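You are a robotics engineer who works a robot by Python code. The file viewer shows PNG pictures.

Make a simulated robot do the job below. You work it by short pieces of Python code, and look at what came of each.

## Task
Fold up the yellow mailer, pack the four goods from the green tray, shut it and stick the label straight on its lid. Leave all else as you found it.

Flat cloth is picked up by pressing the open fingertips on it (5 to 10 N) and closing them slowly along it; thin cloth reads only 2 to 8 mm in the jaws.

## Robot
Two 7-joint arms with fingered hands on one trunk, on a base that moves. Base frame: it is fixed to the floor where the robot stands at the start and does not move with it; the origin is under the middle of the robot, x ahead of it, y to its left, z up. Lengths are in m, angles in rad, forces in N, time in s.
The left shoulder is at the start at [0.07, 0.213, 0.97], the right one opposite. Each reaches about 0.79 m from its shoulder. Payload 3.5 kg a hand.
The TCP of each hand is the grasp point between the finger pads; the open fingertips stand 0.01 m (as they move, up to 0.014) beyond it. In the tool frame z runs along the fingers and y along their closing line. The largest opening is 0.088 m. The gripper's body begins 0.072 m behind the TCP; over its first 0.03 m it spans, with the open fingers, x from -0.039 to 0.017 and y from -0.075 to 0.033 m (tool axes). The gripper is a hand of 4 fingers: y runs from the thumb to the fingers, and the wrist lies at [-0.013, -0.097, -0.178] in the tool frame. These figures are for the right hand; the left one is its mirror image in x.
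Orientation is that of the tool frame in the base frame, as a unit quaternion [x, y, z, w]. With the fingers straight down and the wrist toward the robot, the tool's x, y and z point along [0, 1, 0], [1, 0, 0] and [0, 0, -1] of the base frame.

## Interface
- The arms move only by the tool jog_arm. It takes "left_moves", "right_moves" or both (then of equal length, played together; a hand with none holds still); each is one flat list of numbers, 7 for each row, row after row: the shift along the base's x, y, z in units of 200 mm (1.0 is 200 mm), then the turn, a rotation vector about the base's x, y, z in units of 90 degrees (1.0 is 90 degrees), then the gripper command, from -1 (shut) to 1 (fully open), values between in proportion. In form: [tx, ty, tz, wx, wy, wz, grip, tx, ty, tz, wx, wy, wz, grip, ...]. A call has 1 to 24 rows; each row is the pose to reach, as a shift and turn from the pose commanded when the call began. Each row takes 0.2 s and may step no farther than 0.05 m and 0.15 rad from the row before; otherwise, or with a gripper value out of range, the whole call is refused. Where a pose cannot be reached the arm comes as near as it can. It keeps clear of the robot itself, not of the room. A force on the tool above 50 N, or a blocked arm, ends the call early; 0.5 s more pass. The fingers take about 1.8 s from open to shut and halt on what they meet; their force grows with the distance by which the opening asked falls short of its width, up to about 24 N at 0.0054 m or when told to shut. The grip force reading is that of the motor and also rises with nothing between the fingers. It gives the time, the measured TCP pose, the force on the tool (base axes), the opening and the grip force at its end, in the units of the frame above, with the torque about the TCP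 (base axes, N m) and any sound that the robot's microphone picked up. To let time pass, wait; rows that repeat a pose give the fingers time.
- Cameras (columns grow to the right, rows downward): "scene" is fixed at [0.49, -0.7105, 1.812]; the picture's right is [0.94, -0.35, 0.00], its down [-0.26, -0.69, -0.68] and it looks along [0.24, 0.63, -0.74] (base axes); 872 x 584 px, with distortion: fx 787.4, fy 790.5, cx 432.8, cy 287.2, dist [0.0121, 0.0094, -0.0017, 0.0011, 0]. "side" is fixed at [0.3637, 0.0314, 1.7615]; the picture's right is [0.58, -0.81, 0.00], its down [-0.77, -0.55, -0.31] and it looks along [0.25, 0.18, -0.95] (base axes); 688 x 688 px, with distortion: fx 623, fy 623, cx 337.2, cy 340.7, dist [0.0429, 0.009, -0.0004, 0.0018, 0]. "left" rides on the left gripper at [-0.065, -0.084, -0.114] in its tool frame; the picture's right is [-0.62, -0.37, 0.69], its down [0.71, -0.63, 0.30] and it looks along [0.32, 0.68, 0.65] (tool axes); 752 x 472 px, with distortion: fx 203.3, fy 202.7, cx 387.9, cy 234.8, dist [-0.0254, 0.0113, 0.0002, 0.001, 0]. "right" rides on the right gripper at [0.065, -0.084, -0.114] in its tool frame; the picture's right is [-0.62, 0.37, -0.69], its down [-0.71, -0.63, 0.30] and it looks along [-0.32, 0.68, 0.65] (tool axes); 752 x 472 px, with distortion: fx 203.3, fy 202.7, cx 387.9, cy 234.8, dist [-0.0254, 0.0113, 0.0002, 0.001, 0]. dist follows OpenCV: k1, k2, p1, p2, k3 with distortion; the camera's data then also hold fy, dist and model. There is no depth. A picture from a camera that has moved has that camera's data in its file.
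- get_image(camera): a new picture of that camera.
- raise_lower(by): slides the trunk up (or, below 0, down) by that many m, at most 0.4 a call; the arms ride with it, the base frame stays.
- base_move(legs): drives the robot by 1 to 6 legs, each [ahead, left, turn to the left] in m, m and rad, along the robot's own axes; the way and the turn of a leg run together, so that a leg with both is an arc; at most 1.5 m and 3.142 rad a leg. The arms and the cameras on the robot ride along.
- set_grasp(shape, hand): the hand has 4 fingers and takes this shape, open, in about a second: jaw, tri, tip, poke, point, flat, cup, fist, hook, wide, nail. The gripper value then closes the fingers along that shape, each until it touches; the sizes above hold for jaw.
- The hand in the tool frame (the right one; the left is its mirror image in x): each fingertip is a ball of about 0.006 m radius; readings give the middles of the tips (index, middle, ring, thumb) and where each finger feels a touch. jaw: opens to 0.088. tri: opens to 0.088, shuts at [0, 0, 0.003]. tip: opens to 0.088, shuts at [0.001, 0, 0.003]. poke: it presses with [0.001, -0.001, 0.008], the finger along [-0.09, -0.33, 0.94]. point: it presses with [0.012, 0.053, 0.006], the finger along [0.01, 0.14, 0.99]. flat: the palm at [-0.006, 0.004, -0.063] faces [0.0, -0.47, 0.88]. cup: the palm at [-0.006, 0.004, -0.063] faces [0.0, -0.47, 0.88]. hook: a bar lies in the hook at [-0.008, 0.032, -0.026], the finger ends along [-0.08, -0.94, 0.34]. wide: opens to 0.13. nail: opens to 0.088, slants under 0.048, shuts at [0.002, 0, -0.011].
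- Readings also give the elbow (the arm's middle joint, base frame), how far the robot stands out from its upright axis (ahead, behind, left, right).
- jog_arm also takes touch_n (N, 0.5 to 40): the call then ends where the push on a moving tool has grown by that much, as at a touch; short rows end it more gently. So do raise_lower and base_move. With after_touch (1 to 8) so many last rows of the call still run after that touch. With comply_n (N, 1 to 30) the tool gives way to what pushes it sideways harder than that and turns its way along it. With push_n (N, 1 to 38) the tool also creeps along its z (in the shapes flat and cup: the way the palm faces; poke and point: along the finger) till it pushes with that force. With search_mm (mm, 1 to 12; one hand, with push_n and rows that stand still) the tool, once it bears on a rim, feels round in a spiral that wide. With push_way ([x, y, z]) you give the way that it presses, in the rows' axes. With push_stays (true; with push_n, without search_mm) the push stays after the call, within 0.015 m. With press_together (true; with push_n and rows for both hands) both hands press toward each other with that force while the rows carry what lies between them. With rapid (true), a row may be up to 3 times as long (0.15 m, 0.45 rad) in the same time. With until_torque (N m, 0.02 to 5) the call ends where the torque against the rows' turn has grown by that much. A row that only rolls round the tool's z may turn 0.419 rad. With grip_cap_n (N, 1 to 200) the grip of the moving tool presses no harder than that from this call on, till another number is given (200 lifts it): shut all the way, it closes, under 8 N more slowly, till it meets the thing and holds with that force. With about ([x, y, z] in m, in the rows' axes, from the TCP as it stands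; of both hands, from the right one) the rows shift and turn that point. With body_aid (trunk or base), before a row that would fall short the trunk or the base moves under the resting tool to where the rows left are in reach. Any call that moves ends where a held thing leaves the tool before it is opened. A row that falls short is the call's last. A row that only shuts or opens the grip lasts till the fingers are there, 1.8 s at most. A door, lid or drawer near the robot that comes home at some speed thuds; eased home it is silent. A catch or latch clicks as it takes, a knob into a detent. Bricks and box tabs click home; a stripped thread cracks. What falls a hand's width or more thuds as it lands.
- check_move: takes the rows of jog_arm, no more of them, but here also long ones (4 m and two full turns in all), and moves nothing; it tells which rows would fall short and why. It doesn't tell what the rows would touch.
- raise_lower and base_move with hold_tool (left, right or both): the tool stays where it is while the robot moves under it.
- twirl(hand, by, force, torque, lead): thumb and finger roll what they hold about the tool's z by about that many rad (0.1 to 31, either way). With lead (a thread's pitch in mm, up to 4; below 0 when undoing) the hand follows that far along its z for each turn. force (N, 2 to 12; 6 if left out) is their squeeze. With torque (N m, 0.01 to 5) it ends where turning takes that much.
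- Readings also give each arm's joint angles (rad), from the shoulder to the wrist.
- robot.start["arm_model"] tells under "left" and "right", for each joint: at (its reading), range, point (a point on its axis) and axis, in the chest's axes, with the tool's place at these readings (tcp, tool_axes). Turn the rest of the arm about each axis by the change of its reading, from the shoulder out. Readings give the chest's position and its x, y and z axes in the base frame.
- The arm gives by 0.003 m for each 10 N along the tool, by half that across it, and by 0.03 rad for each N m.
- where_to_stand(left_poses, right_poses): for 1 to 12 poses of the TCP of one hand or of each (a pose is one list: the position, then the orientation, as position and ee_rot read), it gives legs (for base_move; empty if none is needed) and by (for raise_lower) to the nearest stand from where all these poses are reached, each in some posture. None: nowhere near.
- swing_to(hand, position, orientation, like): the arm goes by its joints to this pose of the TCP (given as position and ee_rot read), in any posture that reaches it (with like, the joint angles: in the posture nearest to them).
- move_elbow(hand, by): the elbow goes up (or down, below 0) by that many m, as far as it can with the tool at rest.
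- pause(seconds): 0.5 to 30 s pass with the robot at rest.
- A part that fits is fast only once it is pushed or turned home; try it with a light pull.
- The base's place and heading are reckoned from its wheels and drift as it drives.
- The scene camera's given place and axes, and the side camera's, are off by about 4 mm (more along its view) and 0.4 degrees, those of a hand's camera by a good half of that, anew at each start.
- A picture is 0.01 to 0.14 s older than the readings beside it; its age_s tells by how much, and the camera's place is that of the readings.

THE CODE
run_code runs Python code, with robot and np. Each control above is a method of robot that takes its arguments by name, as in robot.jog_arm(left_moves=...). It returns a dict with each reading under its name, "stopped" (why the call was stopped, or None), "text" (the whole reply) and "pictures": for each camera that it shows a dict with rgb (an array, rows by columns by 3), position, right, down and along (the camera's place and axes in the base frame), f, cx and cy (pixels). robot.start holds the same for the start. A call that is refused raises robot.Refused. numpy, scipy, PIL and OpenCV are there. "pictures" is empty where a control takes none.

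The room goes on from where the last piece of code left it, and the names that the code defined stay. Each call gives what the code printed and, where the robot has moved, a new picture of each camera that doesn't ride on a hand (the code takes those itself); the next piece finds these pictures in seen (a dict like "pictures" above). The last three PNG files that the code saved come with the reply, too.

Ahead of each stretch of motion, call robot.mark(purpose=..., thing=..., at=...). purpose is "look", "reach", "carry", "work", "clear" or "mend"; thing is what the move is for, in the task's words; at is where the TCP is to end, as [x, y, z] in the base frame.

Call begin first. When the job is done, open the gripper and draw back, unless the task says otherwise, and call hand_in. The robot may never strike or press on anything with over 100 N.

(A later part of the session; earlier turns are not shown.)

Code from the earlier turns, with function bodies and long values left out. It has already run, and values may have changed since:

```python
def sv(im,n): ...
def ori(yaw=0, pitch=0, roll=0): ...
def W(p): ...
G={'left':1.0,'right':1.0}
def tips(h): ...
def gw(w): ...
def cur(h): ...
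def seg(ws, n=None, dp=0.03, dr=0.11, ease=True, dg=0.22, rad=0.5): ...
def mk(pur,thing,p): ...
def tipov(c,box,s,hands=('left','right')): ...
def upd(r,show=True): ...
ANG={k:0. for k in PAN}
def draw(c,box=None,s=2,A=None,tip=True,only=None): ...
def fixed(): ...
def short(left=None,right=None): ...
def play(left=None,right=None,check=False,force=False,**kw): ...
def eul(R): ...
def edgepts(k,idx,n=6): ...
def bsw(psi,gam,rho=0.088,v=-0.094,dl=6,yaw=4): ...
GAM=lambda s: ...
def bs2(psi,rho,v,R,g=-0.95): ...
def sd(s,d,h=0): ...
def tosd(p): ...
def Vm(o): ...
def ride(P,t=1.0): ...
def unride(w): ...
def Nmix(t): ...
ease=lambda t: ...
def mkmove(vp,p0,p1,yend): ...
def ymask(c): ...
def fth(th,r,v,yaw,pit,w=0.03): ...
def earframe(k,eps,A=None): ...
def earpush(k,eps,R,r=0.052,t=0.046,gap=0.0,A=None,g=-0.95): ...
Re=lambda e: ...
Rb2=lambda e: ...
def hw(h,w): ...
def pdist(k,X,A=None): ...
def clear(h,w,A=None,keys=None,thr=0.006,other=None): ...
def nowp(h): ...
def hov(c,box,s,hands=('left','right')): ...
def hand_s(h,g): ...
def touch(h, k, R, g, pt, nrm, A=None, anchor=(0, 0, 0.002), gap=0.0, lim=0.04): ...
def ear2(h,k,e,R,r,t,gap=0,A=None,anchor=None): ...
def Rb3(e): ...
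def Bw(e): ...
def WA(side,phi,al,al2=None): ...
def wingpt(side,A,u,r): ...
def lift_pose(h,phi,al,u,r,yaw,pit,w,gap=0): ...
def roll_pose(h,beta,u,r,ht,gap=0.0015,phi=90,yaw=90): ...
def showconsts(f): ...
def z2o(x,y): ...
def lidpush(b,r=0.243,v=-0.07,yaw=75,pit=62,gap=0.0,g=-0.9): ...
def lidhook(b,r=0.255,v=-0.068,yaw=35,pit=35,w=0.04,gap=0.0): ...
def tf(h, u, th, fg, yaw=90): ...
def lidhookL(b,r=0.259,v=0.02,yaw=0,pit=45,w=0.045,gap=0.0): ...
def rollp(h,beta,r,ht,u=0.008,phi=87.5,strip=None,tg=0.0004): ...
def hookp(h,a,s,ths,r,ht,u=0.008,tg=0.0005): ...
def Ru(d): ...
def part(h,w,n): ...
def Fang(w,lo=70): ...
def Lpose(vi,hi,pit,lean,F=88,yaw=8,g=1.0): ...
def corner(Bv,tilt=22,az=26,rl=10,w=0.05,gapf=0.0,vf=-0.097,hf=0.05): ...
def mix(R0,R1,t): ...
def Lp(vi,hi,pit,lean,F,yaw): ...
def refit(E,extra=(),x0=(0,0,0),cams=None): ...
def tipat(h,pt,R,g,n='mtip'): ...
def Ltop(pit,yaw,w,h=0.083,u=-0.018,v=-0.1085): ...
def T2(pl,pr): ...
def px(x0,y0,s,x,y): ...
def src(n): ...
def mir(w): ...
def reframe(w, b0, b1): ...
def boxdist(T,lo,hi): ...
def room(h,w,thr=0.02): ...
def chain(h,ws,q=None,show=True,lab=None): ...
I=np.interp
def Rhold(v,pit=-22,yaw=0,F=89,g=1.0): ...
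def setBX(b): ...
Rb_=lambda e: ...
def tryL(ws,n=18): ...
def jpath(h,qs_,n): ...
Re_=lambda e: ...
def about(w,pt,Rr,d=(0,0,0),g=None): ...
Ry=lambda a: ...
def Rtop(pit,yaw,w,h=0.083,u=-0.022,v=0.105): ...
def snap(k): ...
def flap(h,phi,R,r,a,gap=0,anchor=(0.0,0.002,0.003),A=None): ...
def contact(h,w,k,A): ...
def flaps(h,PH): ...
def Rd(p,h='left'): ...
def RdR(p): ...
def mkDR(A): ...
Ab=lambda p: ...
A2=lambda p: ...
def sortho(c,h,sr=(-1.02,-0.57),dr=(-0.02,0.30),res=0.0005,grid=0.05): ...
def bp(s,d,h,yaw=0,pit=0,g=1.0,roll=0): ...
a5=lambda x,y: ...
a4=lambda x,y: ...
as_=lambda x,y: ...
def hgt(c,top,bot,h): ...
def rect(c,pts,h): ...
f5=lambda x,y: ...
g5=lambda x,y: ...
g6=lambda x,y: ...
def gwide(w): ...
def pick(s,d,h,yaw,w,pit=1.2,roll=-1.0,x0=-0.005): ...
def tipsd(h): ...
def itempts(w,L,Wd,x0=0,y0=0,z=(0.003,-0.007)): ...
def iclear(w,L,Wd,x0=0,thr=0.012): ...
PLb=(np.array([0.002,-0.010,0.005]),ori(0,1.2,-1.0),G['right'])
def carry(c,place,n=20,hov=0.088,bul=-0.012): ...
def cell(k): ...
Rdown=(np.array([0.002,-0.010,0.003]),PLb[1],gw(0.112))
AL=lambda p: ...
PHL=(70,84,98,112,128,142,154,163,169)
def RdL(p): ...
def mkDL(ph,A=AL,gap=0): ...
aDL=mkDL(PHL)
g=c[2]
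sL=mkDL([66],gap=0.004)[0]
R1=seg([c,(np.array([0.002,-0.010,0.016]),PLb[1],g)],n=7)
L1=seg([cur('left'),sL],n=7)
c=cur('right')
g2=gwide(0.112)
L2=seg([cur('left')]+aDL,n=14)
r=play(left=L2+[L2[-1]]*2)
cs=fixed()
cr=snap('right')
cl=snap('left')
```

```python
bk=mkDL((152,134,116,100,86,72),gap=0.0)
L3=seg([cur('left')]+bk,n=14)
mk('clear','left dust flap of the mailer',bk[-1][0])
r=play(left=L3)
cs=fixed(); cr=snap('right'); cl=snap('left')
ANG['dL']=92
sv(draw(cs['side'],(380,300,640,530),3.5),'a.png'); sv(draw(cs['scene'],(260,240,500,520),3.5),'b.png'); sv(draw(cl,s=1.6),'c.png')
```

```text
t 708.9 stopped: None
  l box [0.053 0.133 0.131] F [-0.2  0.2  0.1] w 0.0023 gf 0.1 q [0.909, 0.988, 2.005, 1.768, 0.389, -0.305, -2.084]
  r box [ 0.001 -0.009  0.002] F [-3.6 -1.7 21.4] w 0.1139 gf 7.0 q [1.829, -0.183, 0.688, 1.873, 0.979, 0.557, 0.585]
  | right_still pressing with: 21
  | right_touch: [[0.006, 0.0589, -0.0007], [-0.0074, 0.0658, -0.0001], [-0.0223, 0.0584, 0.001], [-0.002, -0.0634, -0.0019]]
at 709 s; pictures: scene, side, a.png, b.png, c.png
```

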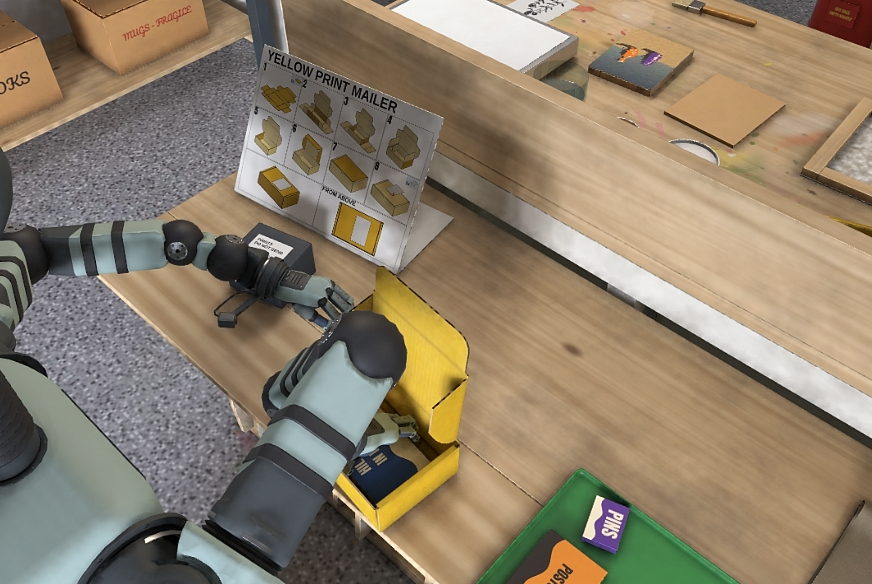

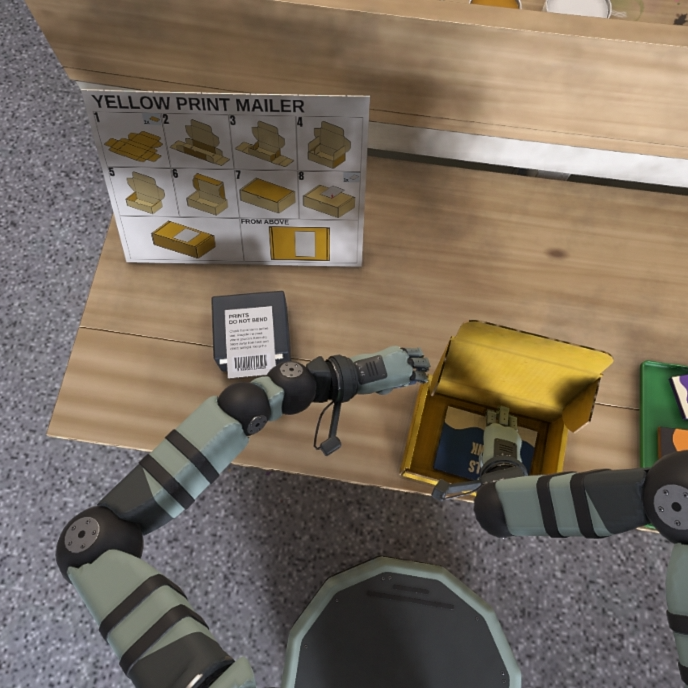

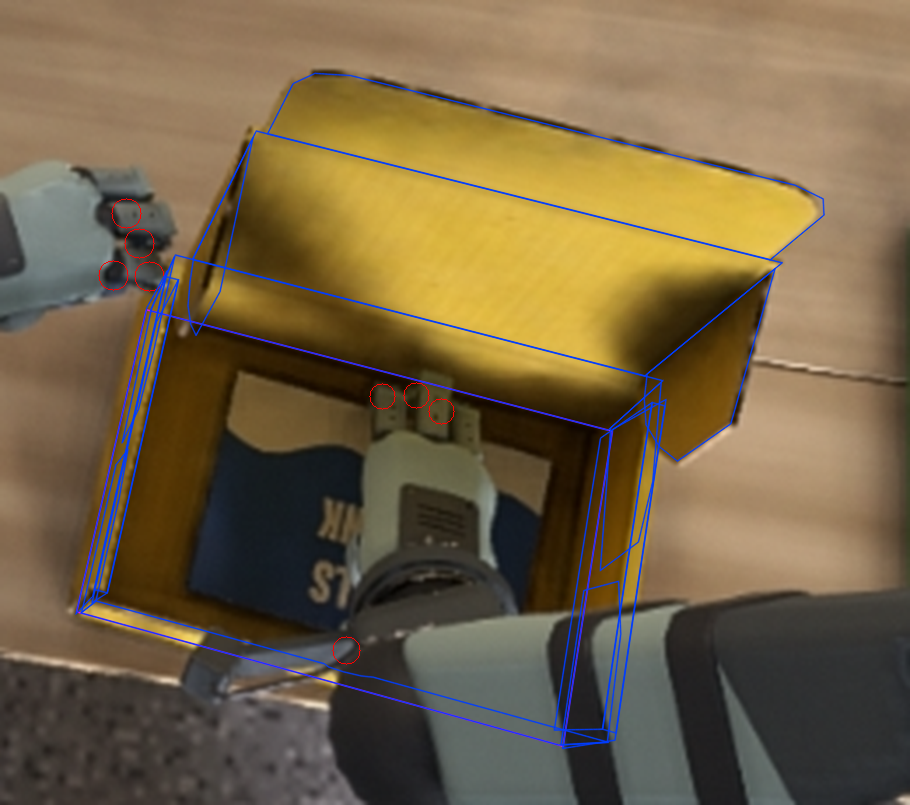

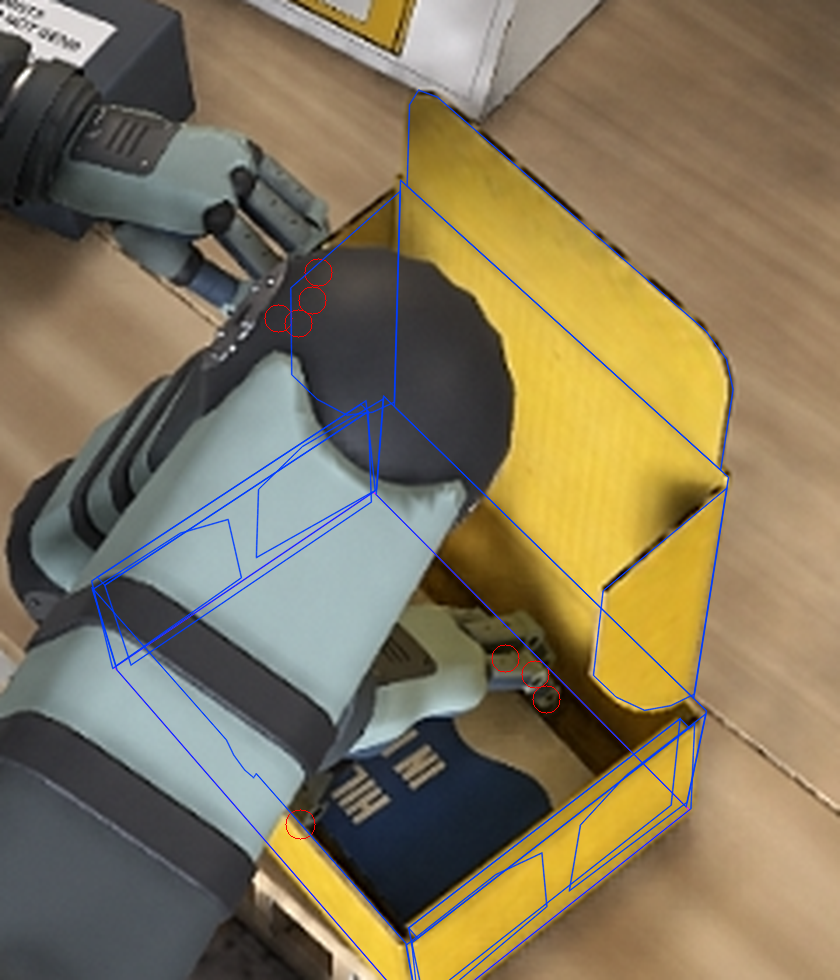

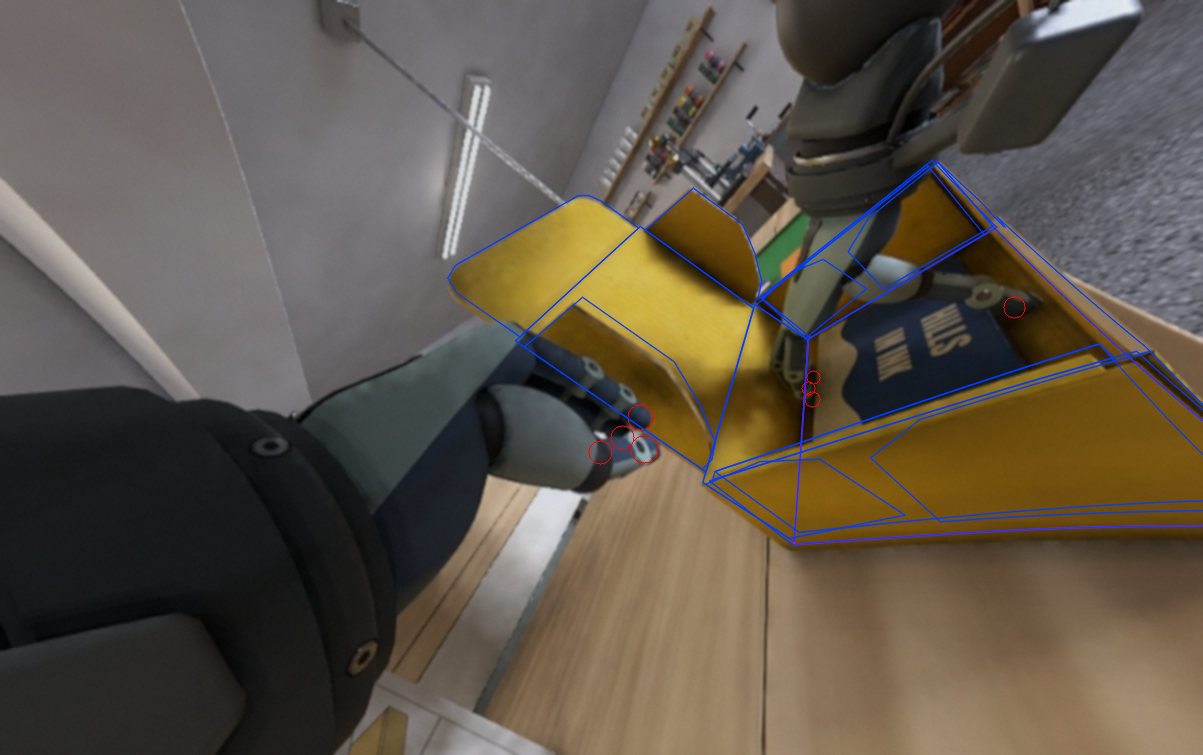

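```python
ANG['dL']=89
def back(c,pk,n=22,g=None):
    g0=c[2] if g is None else g
    ws=[c,(np.r_[c[0][:2]+[-0.002,0],0.085],c[1],g0),(np.array([-0.045,c[0][1]-0.02,0.105]),c[1],g0),(np.array([-0.056,-0.11,0.108]),mix(c[1],pk[1],0.12),g0),(np.array([-0.035,-0.21,0.10]),mix(c[1],pk[1],0.5),pk[2]),(pk[0]+[-0.008,0.004,0.04],mix(c[1],pk[1],0.96),pk[2]),pk]
    return seg(ws,n=n)
PKp=pick(-0.681,0.100,0.022,-89,0.094+0.016)
c=cur('right'); RR=back(c,PKp,24,g=gwide(0.111))
for i,w in enumerate(RR): print(i,w[0].round(3),np.round(eul(w[1]),0),clear('right',(w[0],w[1],gw(0.111)),thr=0.012))
print(short(right=RR)); print(max(np.linalg.norm(a[0]-b[0]) for a,b in zip(RR,RR[1:])))
sv(np.hstack([sortho(cs['scene'],0.012),sortho(cs['side'],0.012)]),'a.png')
```

```text
0 [ 0.001 -0.009  0.015] [-0.  1. -1.] ['base:ttip 4', 'bench:ttip 6']
1 [ 0.001 -0.009  0.032] [-0.  1. -1.] []
2 [ 0.    -0.009  0.05 ] [-0.  1. -1.] []
3 [-0.    -0.009  0.071] [-0.  1. -1.] []
4 [-0.009 -0.013  0.088] [-0.  1. -1.] []
5 [-0.029 -0.022  0.098] [-0.  1. -1.] []
6 [-0.045 -0.038  0.105] [-1.  1. -1.] []
7 [-0.05  -0.065  0.106] [-4.  1. -1.] []
8 [-0.054 -0.094  0.107] [-8.  1. -1.] []
9 [-0.054 -0.12   0.107] [-13.   1.  -1.] []
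10 [-0.05  -0.141  0.106] [-20.   1.  -1.] []
11 [-0.045 -0.162  0.104] [-26.   1.  -1.] []
12 [-0.041 -0.183  0.102] [-33.   1.  -1.] []
13 [-0.036 -0.203  0.1  ] [-40.   1.  -1.] []
14 [-0.026 -0.223  0.096] [-46.   1.  -1.] []
15 [-0.013 -0.241  0.089] [-52.   1.  -1.] []
16 [ 0.    -0.258  0.083] [-58.   1.  -1.] []
17 [ 0.012 -0.275  0.078] [-64.   1.  -1.] []
18 [ 0.023 -0.29   0.073] [-69.   1.  -1.] []
19 [ 0.033 -0.304  0.068] [-74.   1.  -1.] []
20 [ 0.042 -0.316  0.062] [-78.   1.  -1.] []
21 [ 0.048 -0.322  0.05 ] [-80.   1.  -1.] []
22 [ 0.051 -0.324  0.035] [-82.   1.  -1.] ['tray:ttip 5']
23 [ 0.054 -0.326  0.022] [-83.   1.  -1.] ['bench:ttip 12', 'tray:ttip -8']
None
0.029558206057478678
at 709 s; pictures: scene, side, a.png
```

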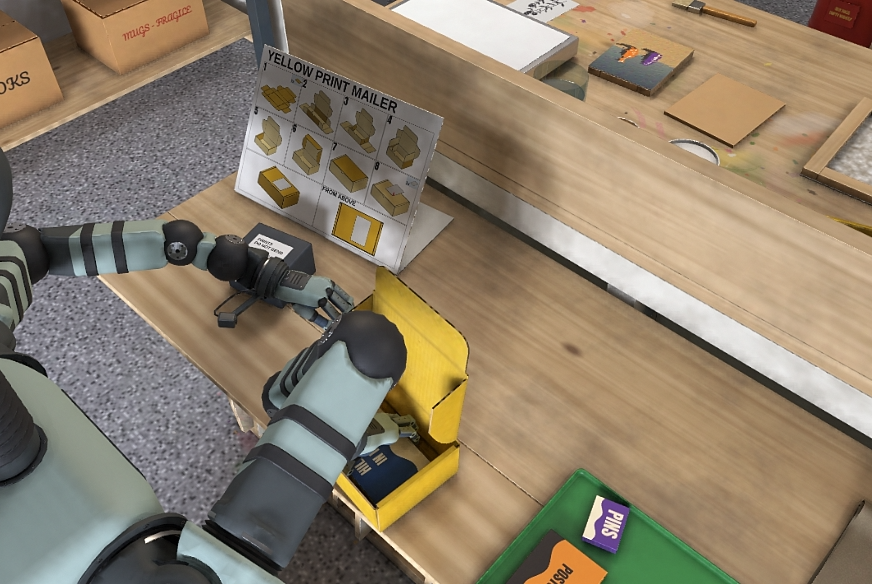

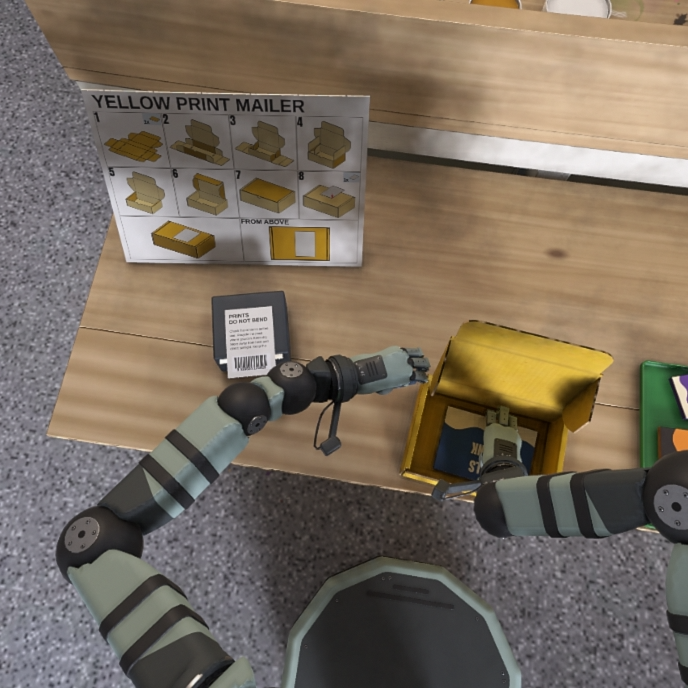

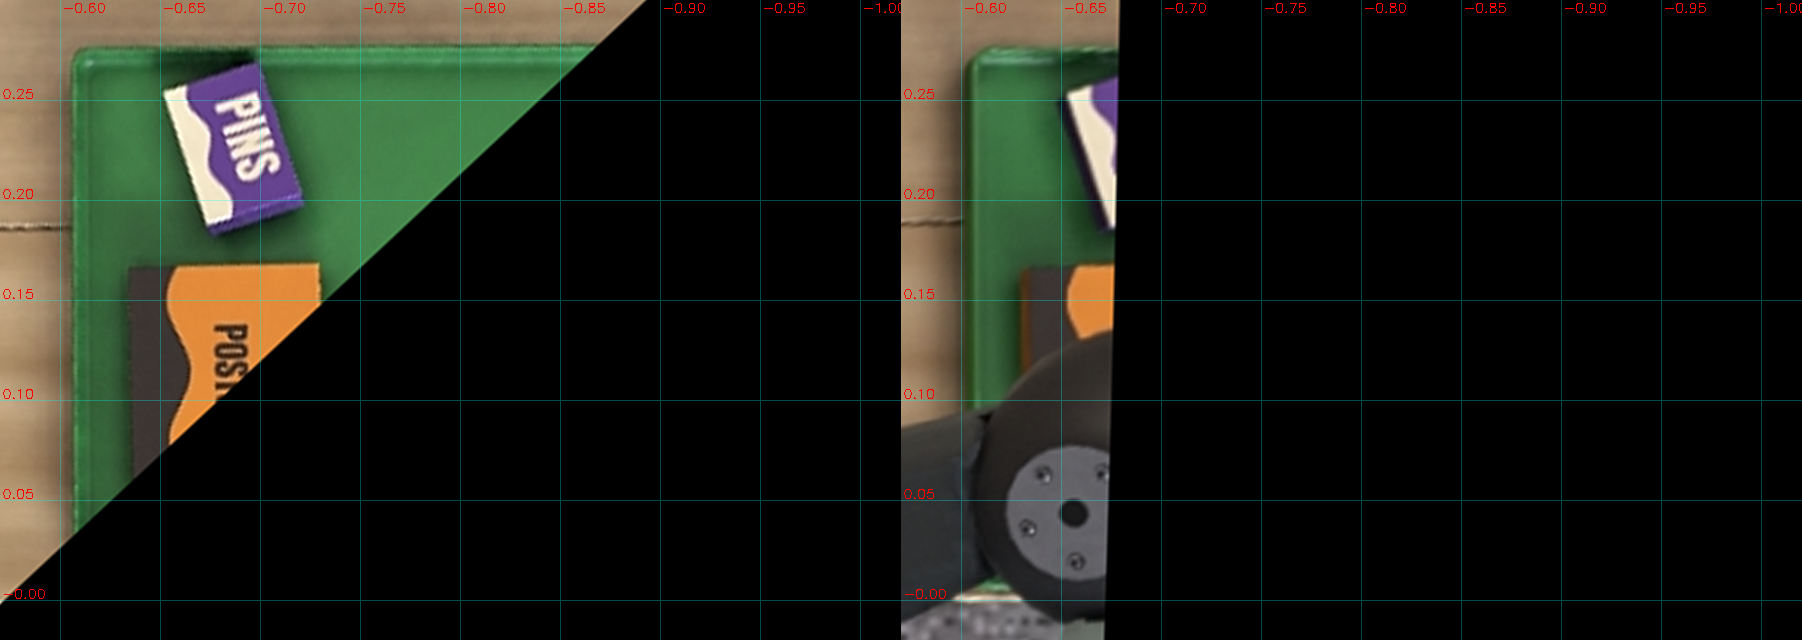

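```python
PKp=pick(-0.6815,0.102,0.024,-89,0.094+0.014)
c=cur('right'); RR=back(c,PKp,22,g=gwide(0.111))
mk('reach','postcards (one of the four goods)',PKp[0])
r=play(right=RR)
cr=snap('right'); sv(tipov(cr,(0,0,752,472),1.6),'a.png')
im=sortho(cr,0.012,sr=(-0.88,-0.58),dr=(-0.02,0.22),res=0.0003,grid=0.02); sv(im,'b.png')
print([np.round(tosd(W(t)),3) for t in tips('right')])
```

```text
t 710.1 stopped: stopped in row 4 (right hand): the held thing left the tool; the commanded pose is now the measured one
  l box [0.055 0.133 0.132] F [-0.8 -0.6  0.3] w 0.0023 gf 0.0 q [0.909, 0.993, 2.007, 1.777, 0.389, -0.302, -2.08]
  r box [ 0.001 -0.01   0.033] F [-0.3 -0.3  0.2] w 0.1117 gf 0.1 q [1.922, -0.169, 0.733, 1.955, 1.014, 0.518, 0.625]
[array([-0.363,  0.147,  0.038]), array([-0.377,  0.146,  0.038]), array([-0.391,  0.145,  0.042]), array([-0.354,  0.026,  0.037])]
at 710 s; pictures: scene, side, a.png, b.png
```

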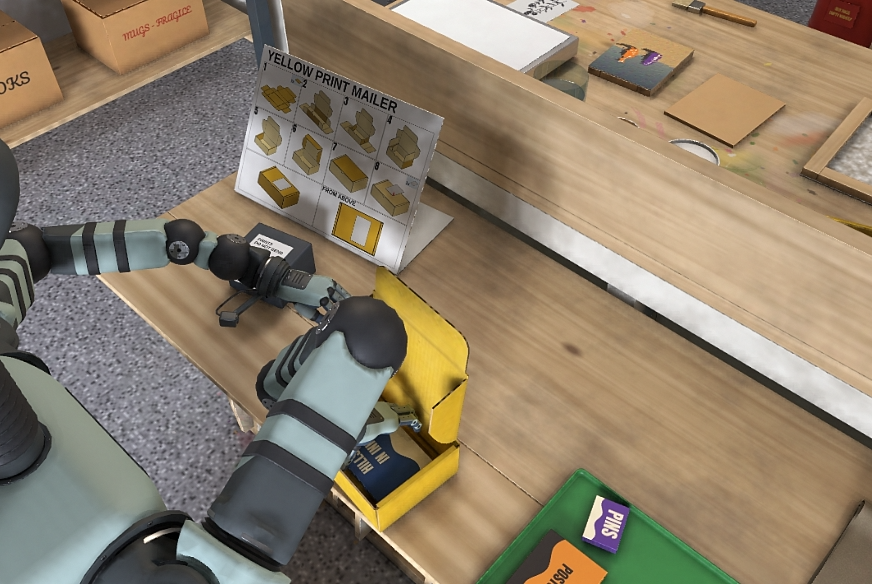

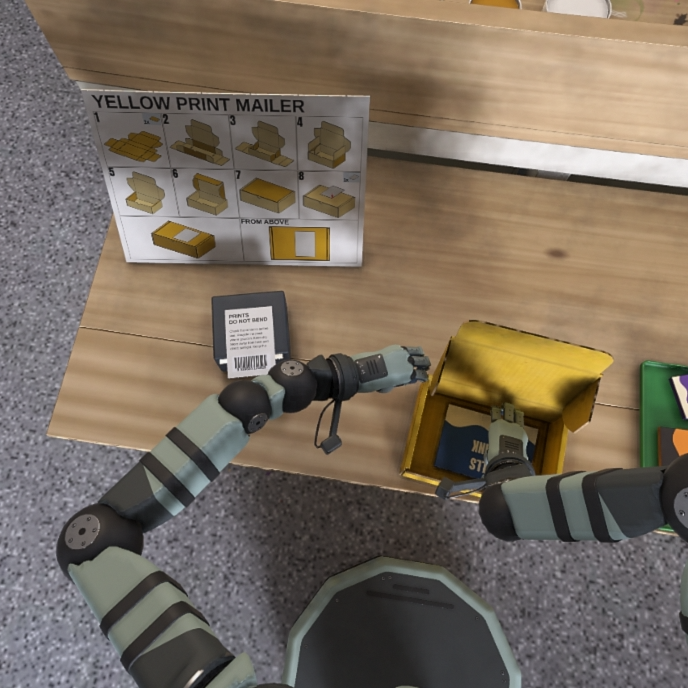

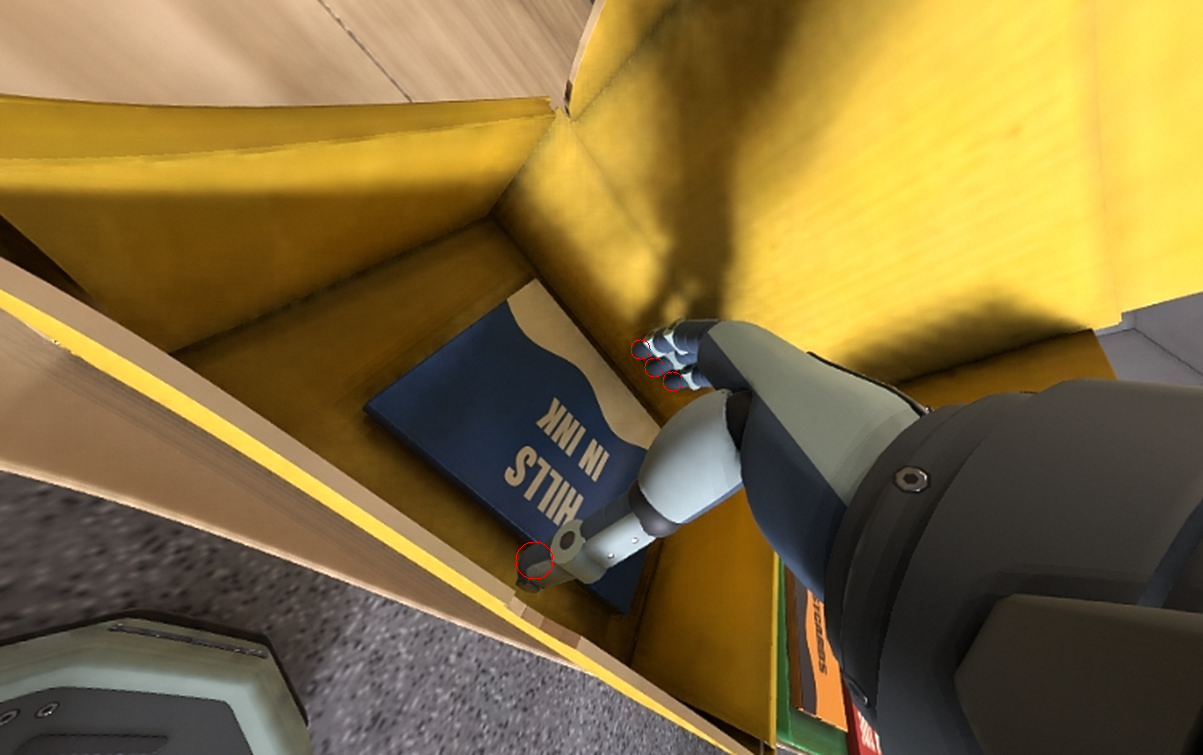

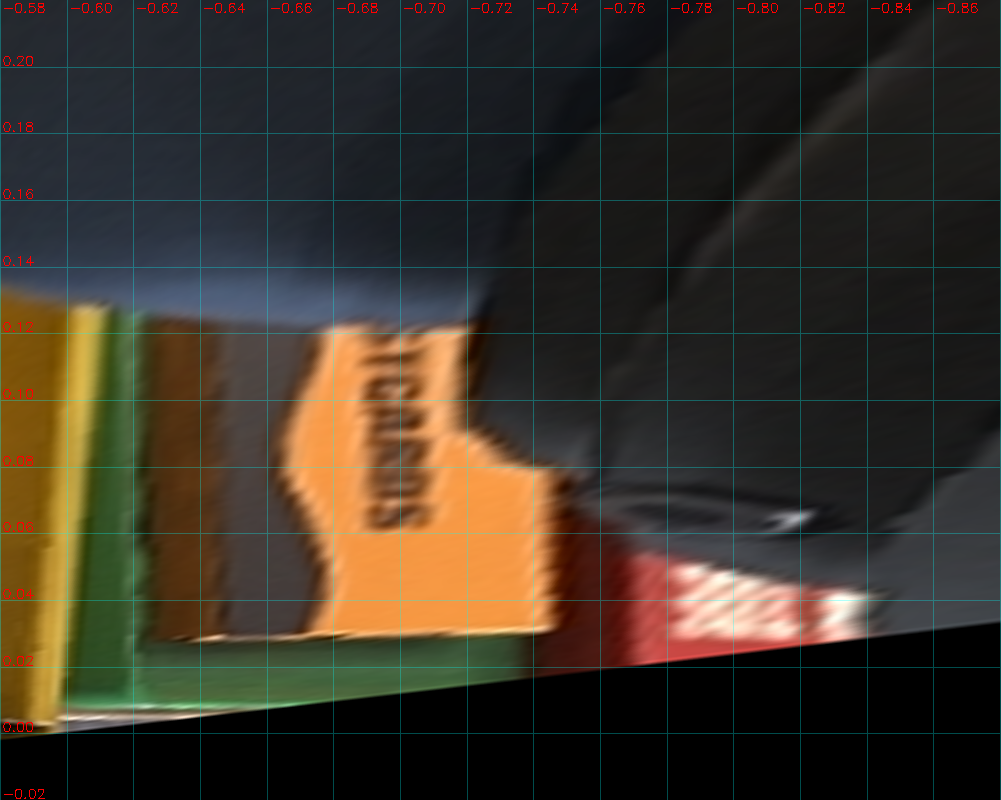

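```python
G['right']=gwide(0.111)
c=cur('right'); RR=back(c,PKp,20,g=gwide(0.111))
r=play(right=RR)
cr=snap('right'); sv(tipov(cr,(0,0,752,472),1.6),'a.png')
im=sortho(cr,0.014,sr=(-0.88,-0.58),dr=(-0.02,0.22),res=0.0003,grid=0.02); sv(im,'b.png')
print([np.round(tosd(W(t)),3) for t in tips('right')])
```

```text
t 714.4 stopped: None
  l box [0.054 0.132 0.131] F [-0.4  0.3  0.2] w 0.0023 gf 0.0 q [0.909, 0.995, 2.007, 1.778, 0.389, -0.302, -2.08]
  r box [ 0.056 -0.326  0.023] F [-0.6  0.1  0.4] w 0.1086 gf 0.1 q [1.89, 0.305, 0.401, 1.644, 1.131, -0.026, 1.185]
[array([-0.742,  0.113,  0.028]), array([-0.742,  0.099,  0.027]), array([-0.742,  0.084,  0.031]), array([-0.621,  0.107,  0.026])]
at 714 s; pictures: scene, side, a.png, b.png
```

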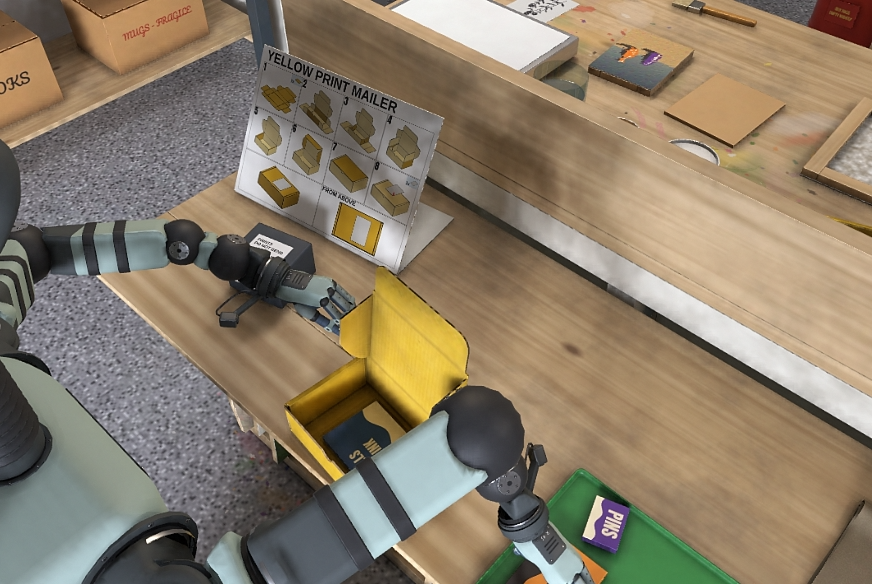

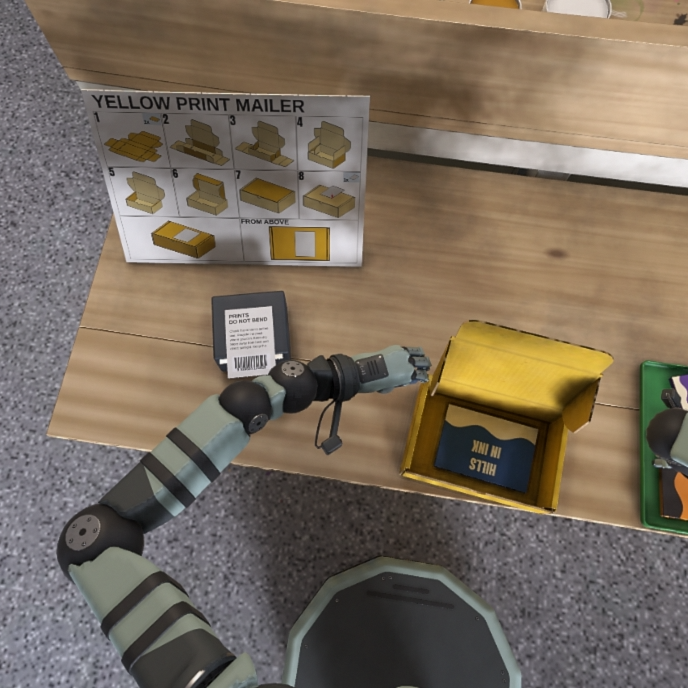

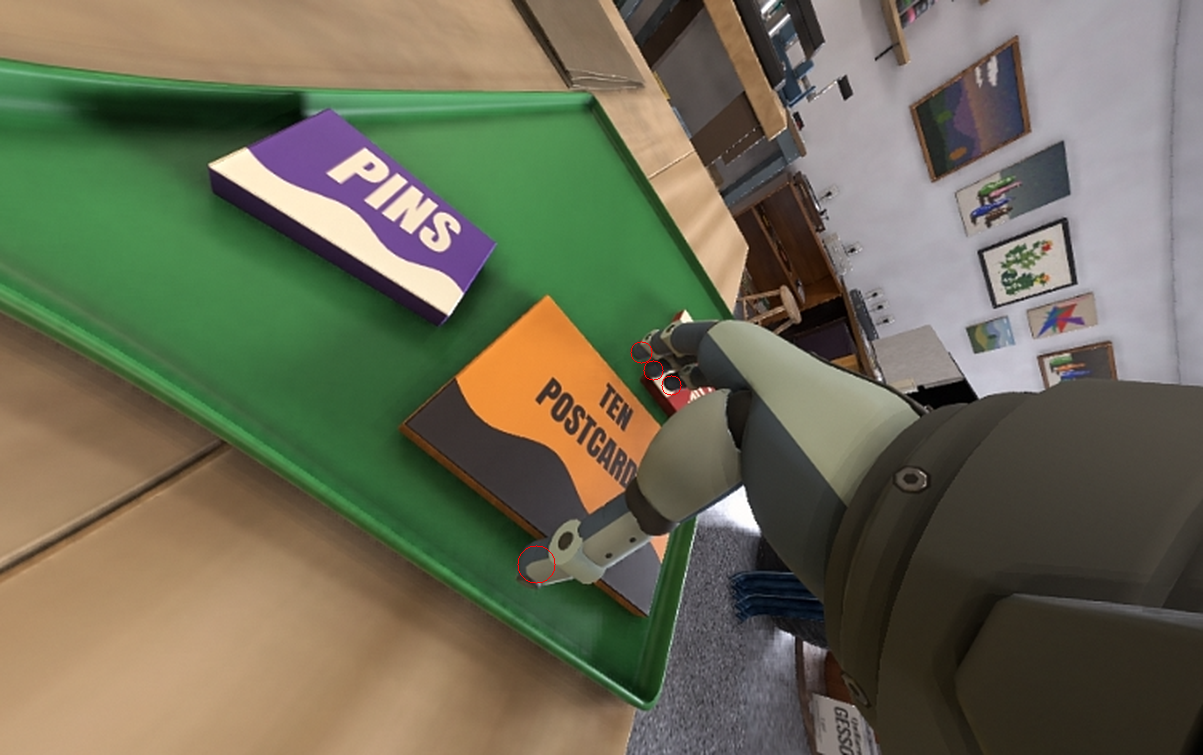

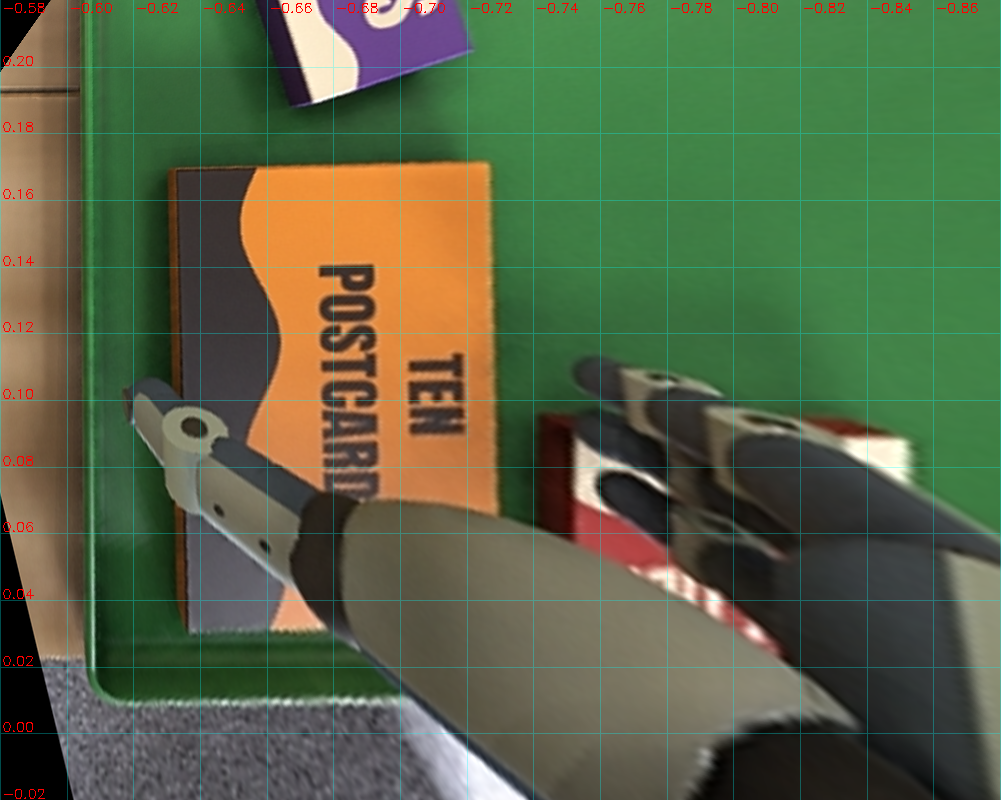

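```python
def grab(pk,width,hs=(0.018,0.013,0.009,0.006,0.003,0.0),cap=10,gf=gwide):
    r=play(right=[(np.r_[pk[0][:2],h],pk[1],pk[2]) for h in hs],touch_n=3,show=True)
    c=cur('right'); g=gf(width-0.013)
    r=play(right=[(c[0],c[1],g)]*3,push_n=5,push_way=[0,0,-1],grip_cap_n=cap)
    return r
r=grab(PKp,0.094)
print([np.round(tosd(W(t)),3) for t in tips('right')])
cr=snap('right'); sv(tipov(cr,(0,0,752,472),1.6),'a.png')
```

```text
t 716.2 stopped: stopped in row 6 (right hand): the force on the tool changed by as much as was asked; the commanded pose now lies on the row's line, as far along as the tool got
  l box [0.054 0.132 0.131] F [ 0.3 -0.7 -0.8] w 0.0023 gf 0.1 q [0.909, 0.993, 2.007, 1.777, 0.389, -0.304, -2.08]
  r box [ 0.055 -0.326  0.005] F [-1.1 -2.   2.5] w 0.1079 gf 0.0 q [1.843, 0.298, 0.396, 1.62, 1.108, 0.002, 1.203]
  | right_touch: [-, -, -, [0.0003, -0.0614, 0.0021]]
t 717.5 stopped: None
  l box [0.053 0.133 0.132] F [ 0.1 -0.4 -0.2] w 0.0023 gf 0.1 q [0.909, 0.993, 2.007, 1.777, 0.389, -0.304, -2.08]
  r box [ 0.055 -0.326  0.009] F [ 0.3 -0.3  6.2] w 0.0925 gf 0.0 q [1.848, 0.293, 0.396, 1.623, 1.119, 0.0, 1.208]
  | left_mean force: [-0.06, 0.19, 0.03]
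  | right_mean force: [0.35, -0.34, 7.48]
  | right_touch: [[0.0061, 0.0464, -0.0017], [-0.0073, 0.0573, 0.0087], [-0.0232, 0.0463, -0.001], [0.0, -0.0531, -0.0002]]
[array([-0.733,  0.112,  0.009]), array([-0.736,  0.097,  0.009]), array([-0.731,  0.084,  0.011]), array([-0.626,  0.106,  0.008])]
at 717 s; pictures: scene, side, a.png
```

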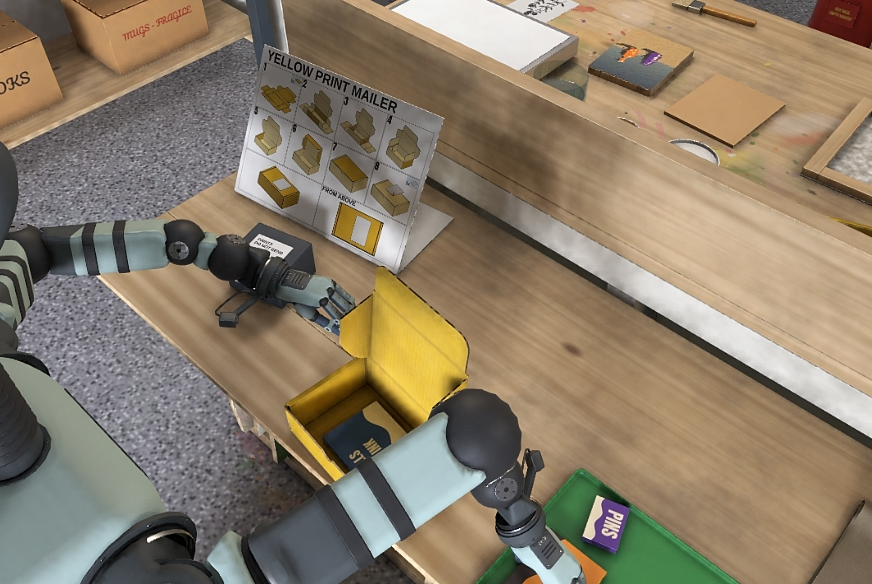

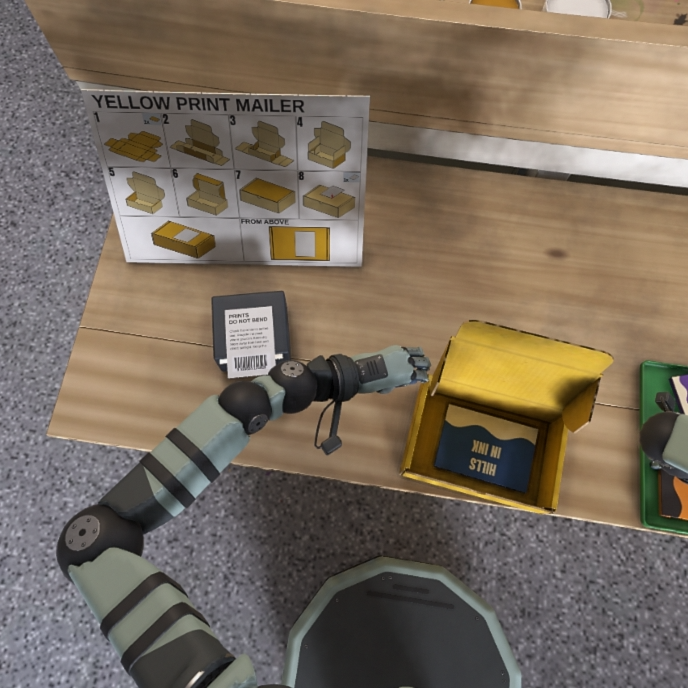

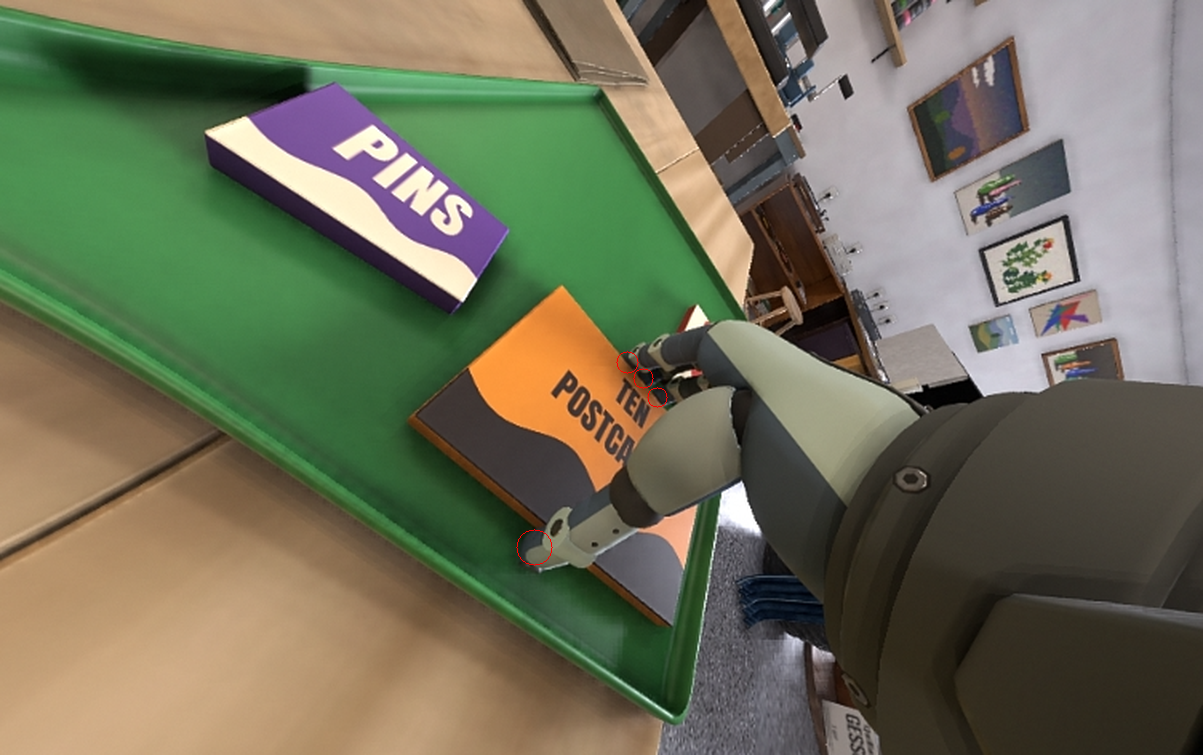

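```python
r=robot.get_image(camera='right'); print(r['text'][:1500]); print({k:v for k,v in r.items() if k not in('pictures','text')})
```

```text
taken
{'stopped': None, 'taken': ''}
at 717 s; pictures: none, as the robot has not moved
```

```python
r=robot.pause(seconds=0.5); upd(r)
```

```text
t 718.0 stopped: None
  l box [0.053 0.133 0.132] F [ 0.1 -0.1 -0.3] w 0.0023 gf 0.1 q [0.909, 0.993, 2.007, 1.777, 0.389, -0.304, -2.08]
  r box [ 0.055 -0.326  0.009] F [0.8 0.2 6.4] w 0.0933 gf 6.4 q [1.848, 0.293, 0.396, 1.623, 1.119, 0.0, 1.208]
  | left_mean force: [-0.09, 0.01, 0.17]
  | right_mean force: [0.68, -0.15, 6.09]
  | right_touch: [[0.0058, 0.0458, -0.0018], [-0.0069, 0.0565, 0.0081], [-0.0227, 0.0461, -0.0003], [0.0003, -0.0531, 0.001]]
at 718 s; pictures: scene, side
```

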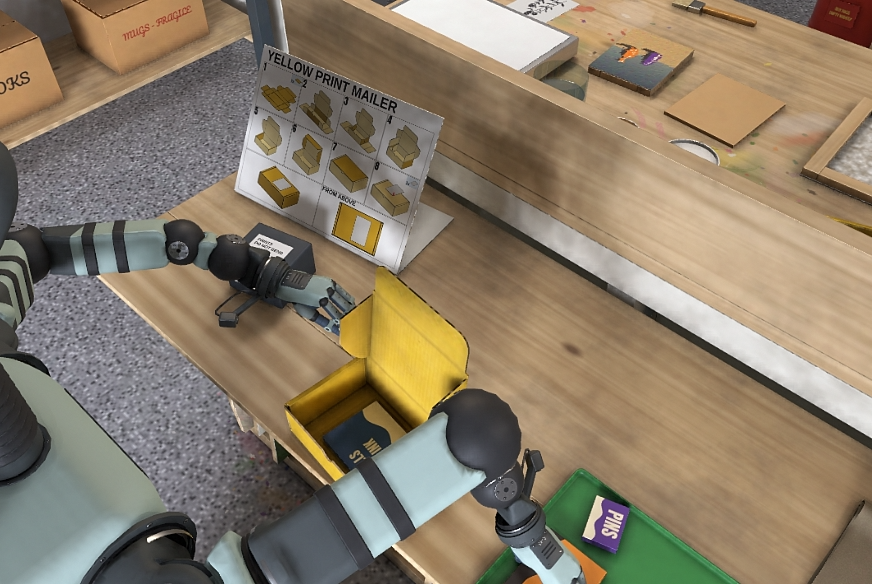

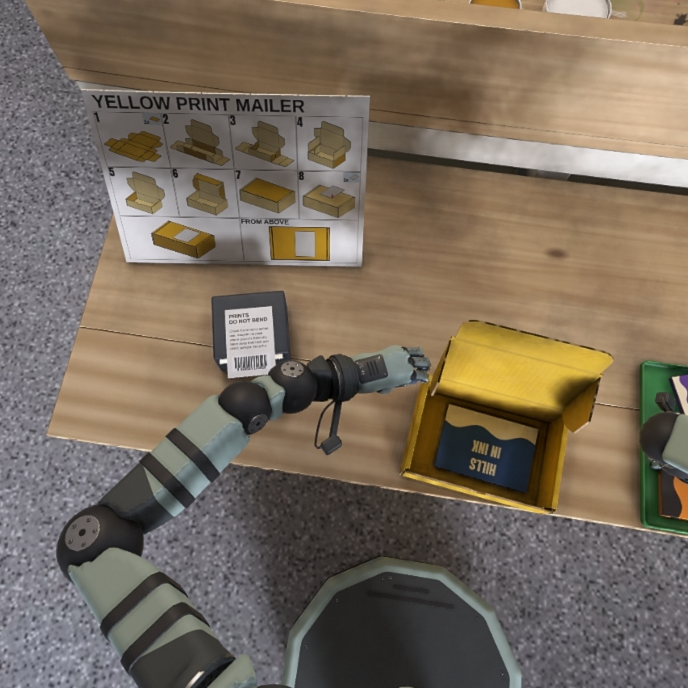

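```python
c=cur('right'); g=c[2]
PLp=(np.array([0.001,-0.005,0.018]),PLb[1],g)
def carry(c,place,n=20,hov=0.088,bul=-0.012,h0=0.045):
    g=c[2]
    ws=[c,(np.r_[c[0][:2],c[0][2]+0.022],c[1],g),(np.r_[c[0][:2]+[-0.02,0.012],0.075],mix(c[1],place[1],0.10),g),(np.array([-0.03+bul,-0.235,0.108]),mix(c[1],place[1],0.60),g),(np.array([-0.052+bul*0.7,-0.10,0.108]),mix(c[1],place[1],0.92),g),(np.array([min(-0.04,place[0][0]),place[0][1]-0.002,0.104]),place[1],g),(np.r_[place[0][:2],hov],place[1],g)]
    return seg(ws,n=n)
RR=carry(c,PLp,22,hov=0.085)
print([(i,iclear(w,0.140,0.094,-0.005,0.02)) for i,w in enumerate(RR) if iclear(w,0.140,0.094,-0.005,0.02)], RR[0][0],RR[1][0])
mk('carry','postcards (one of the four goods)',PLp[0])
r=play(right=RR,start={'right':(c[0]-[0,0,0.003],c[1],g)},force=False)
cr=snap('right'); sv(draw(cr,s=1.6),'a.png')
```

```text
[(21, ['dR 20'])] [ 0.054 -0.326  0.023] [ 0.051 -0.324  0.038]
t 720.5 stopped: stopped in row 10 (right hand): the held thing left the tool; the commanded pose is now the measured one
  l box [0.054 0.132 0.131] F [ 0.5 -0.8  0.1] w 0.0023 gf 0.0 q [0.909, 0.993, 2.007, 1.777, 0.389, -0.304, -2.08]
  r box [-0.012 -0.264  0.096] F [-0.1 -0.1  0.2] w 0.0788 gf 0.1 q [2.21, 0.284, 0.459, 2.316, 1.133, 0.318, 1.147]
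at 720 s; pictures: scene, side, a.png
```

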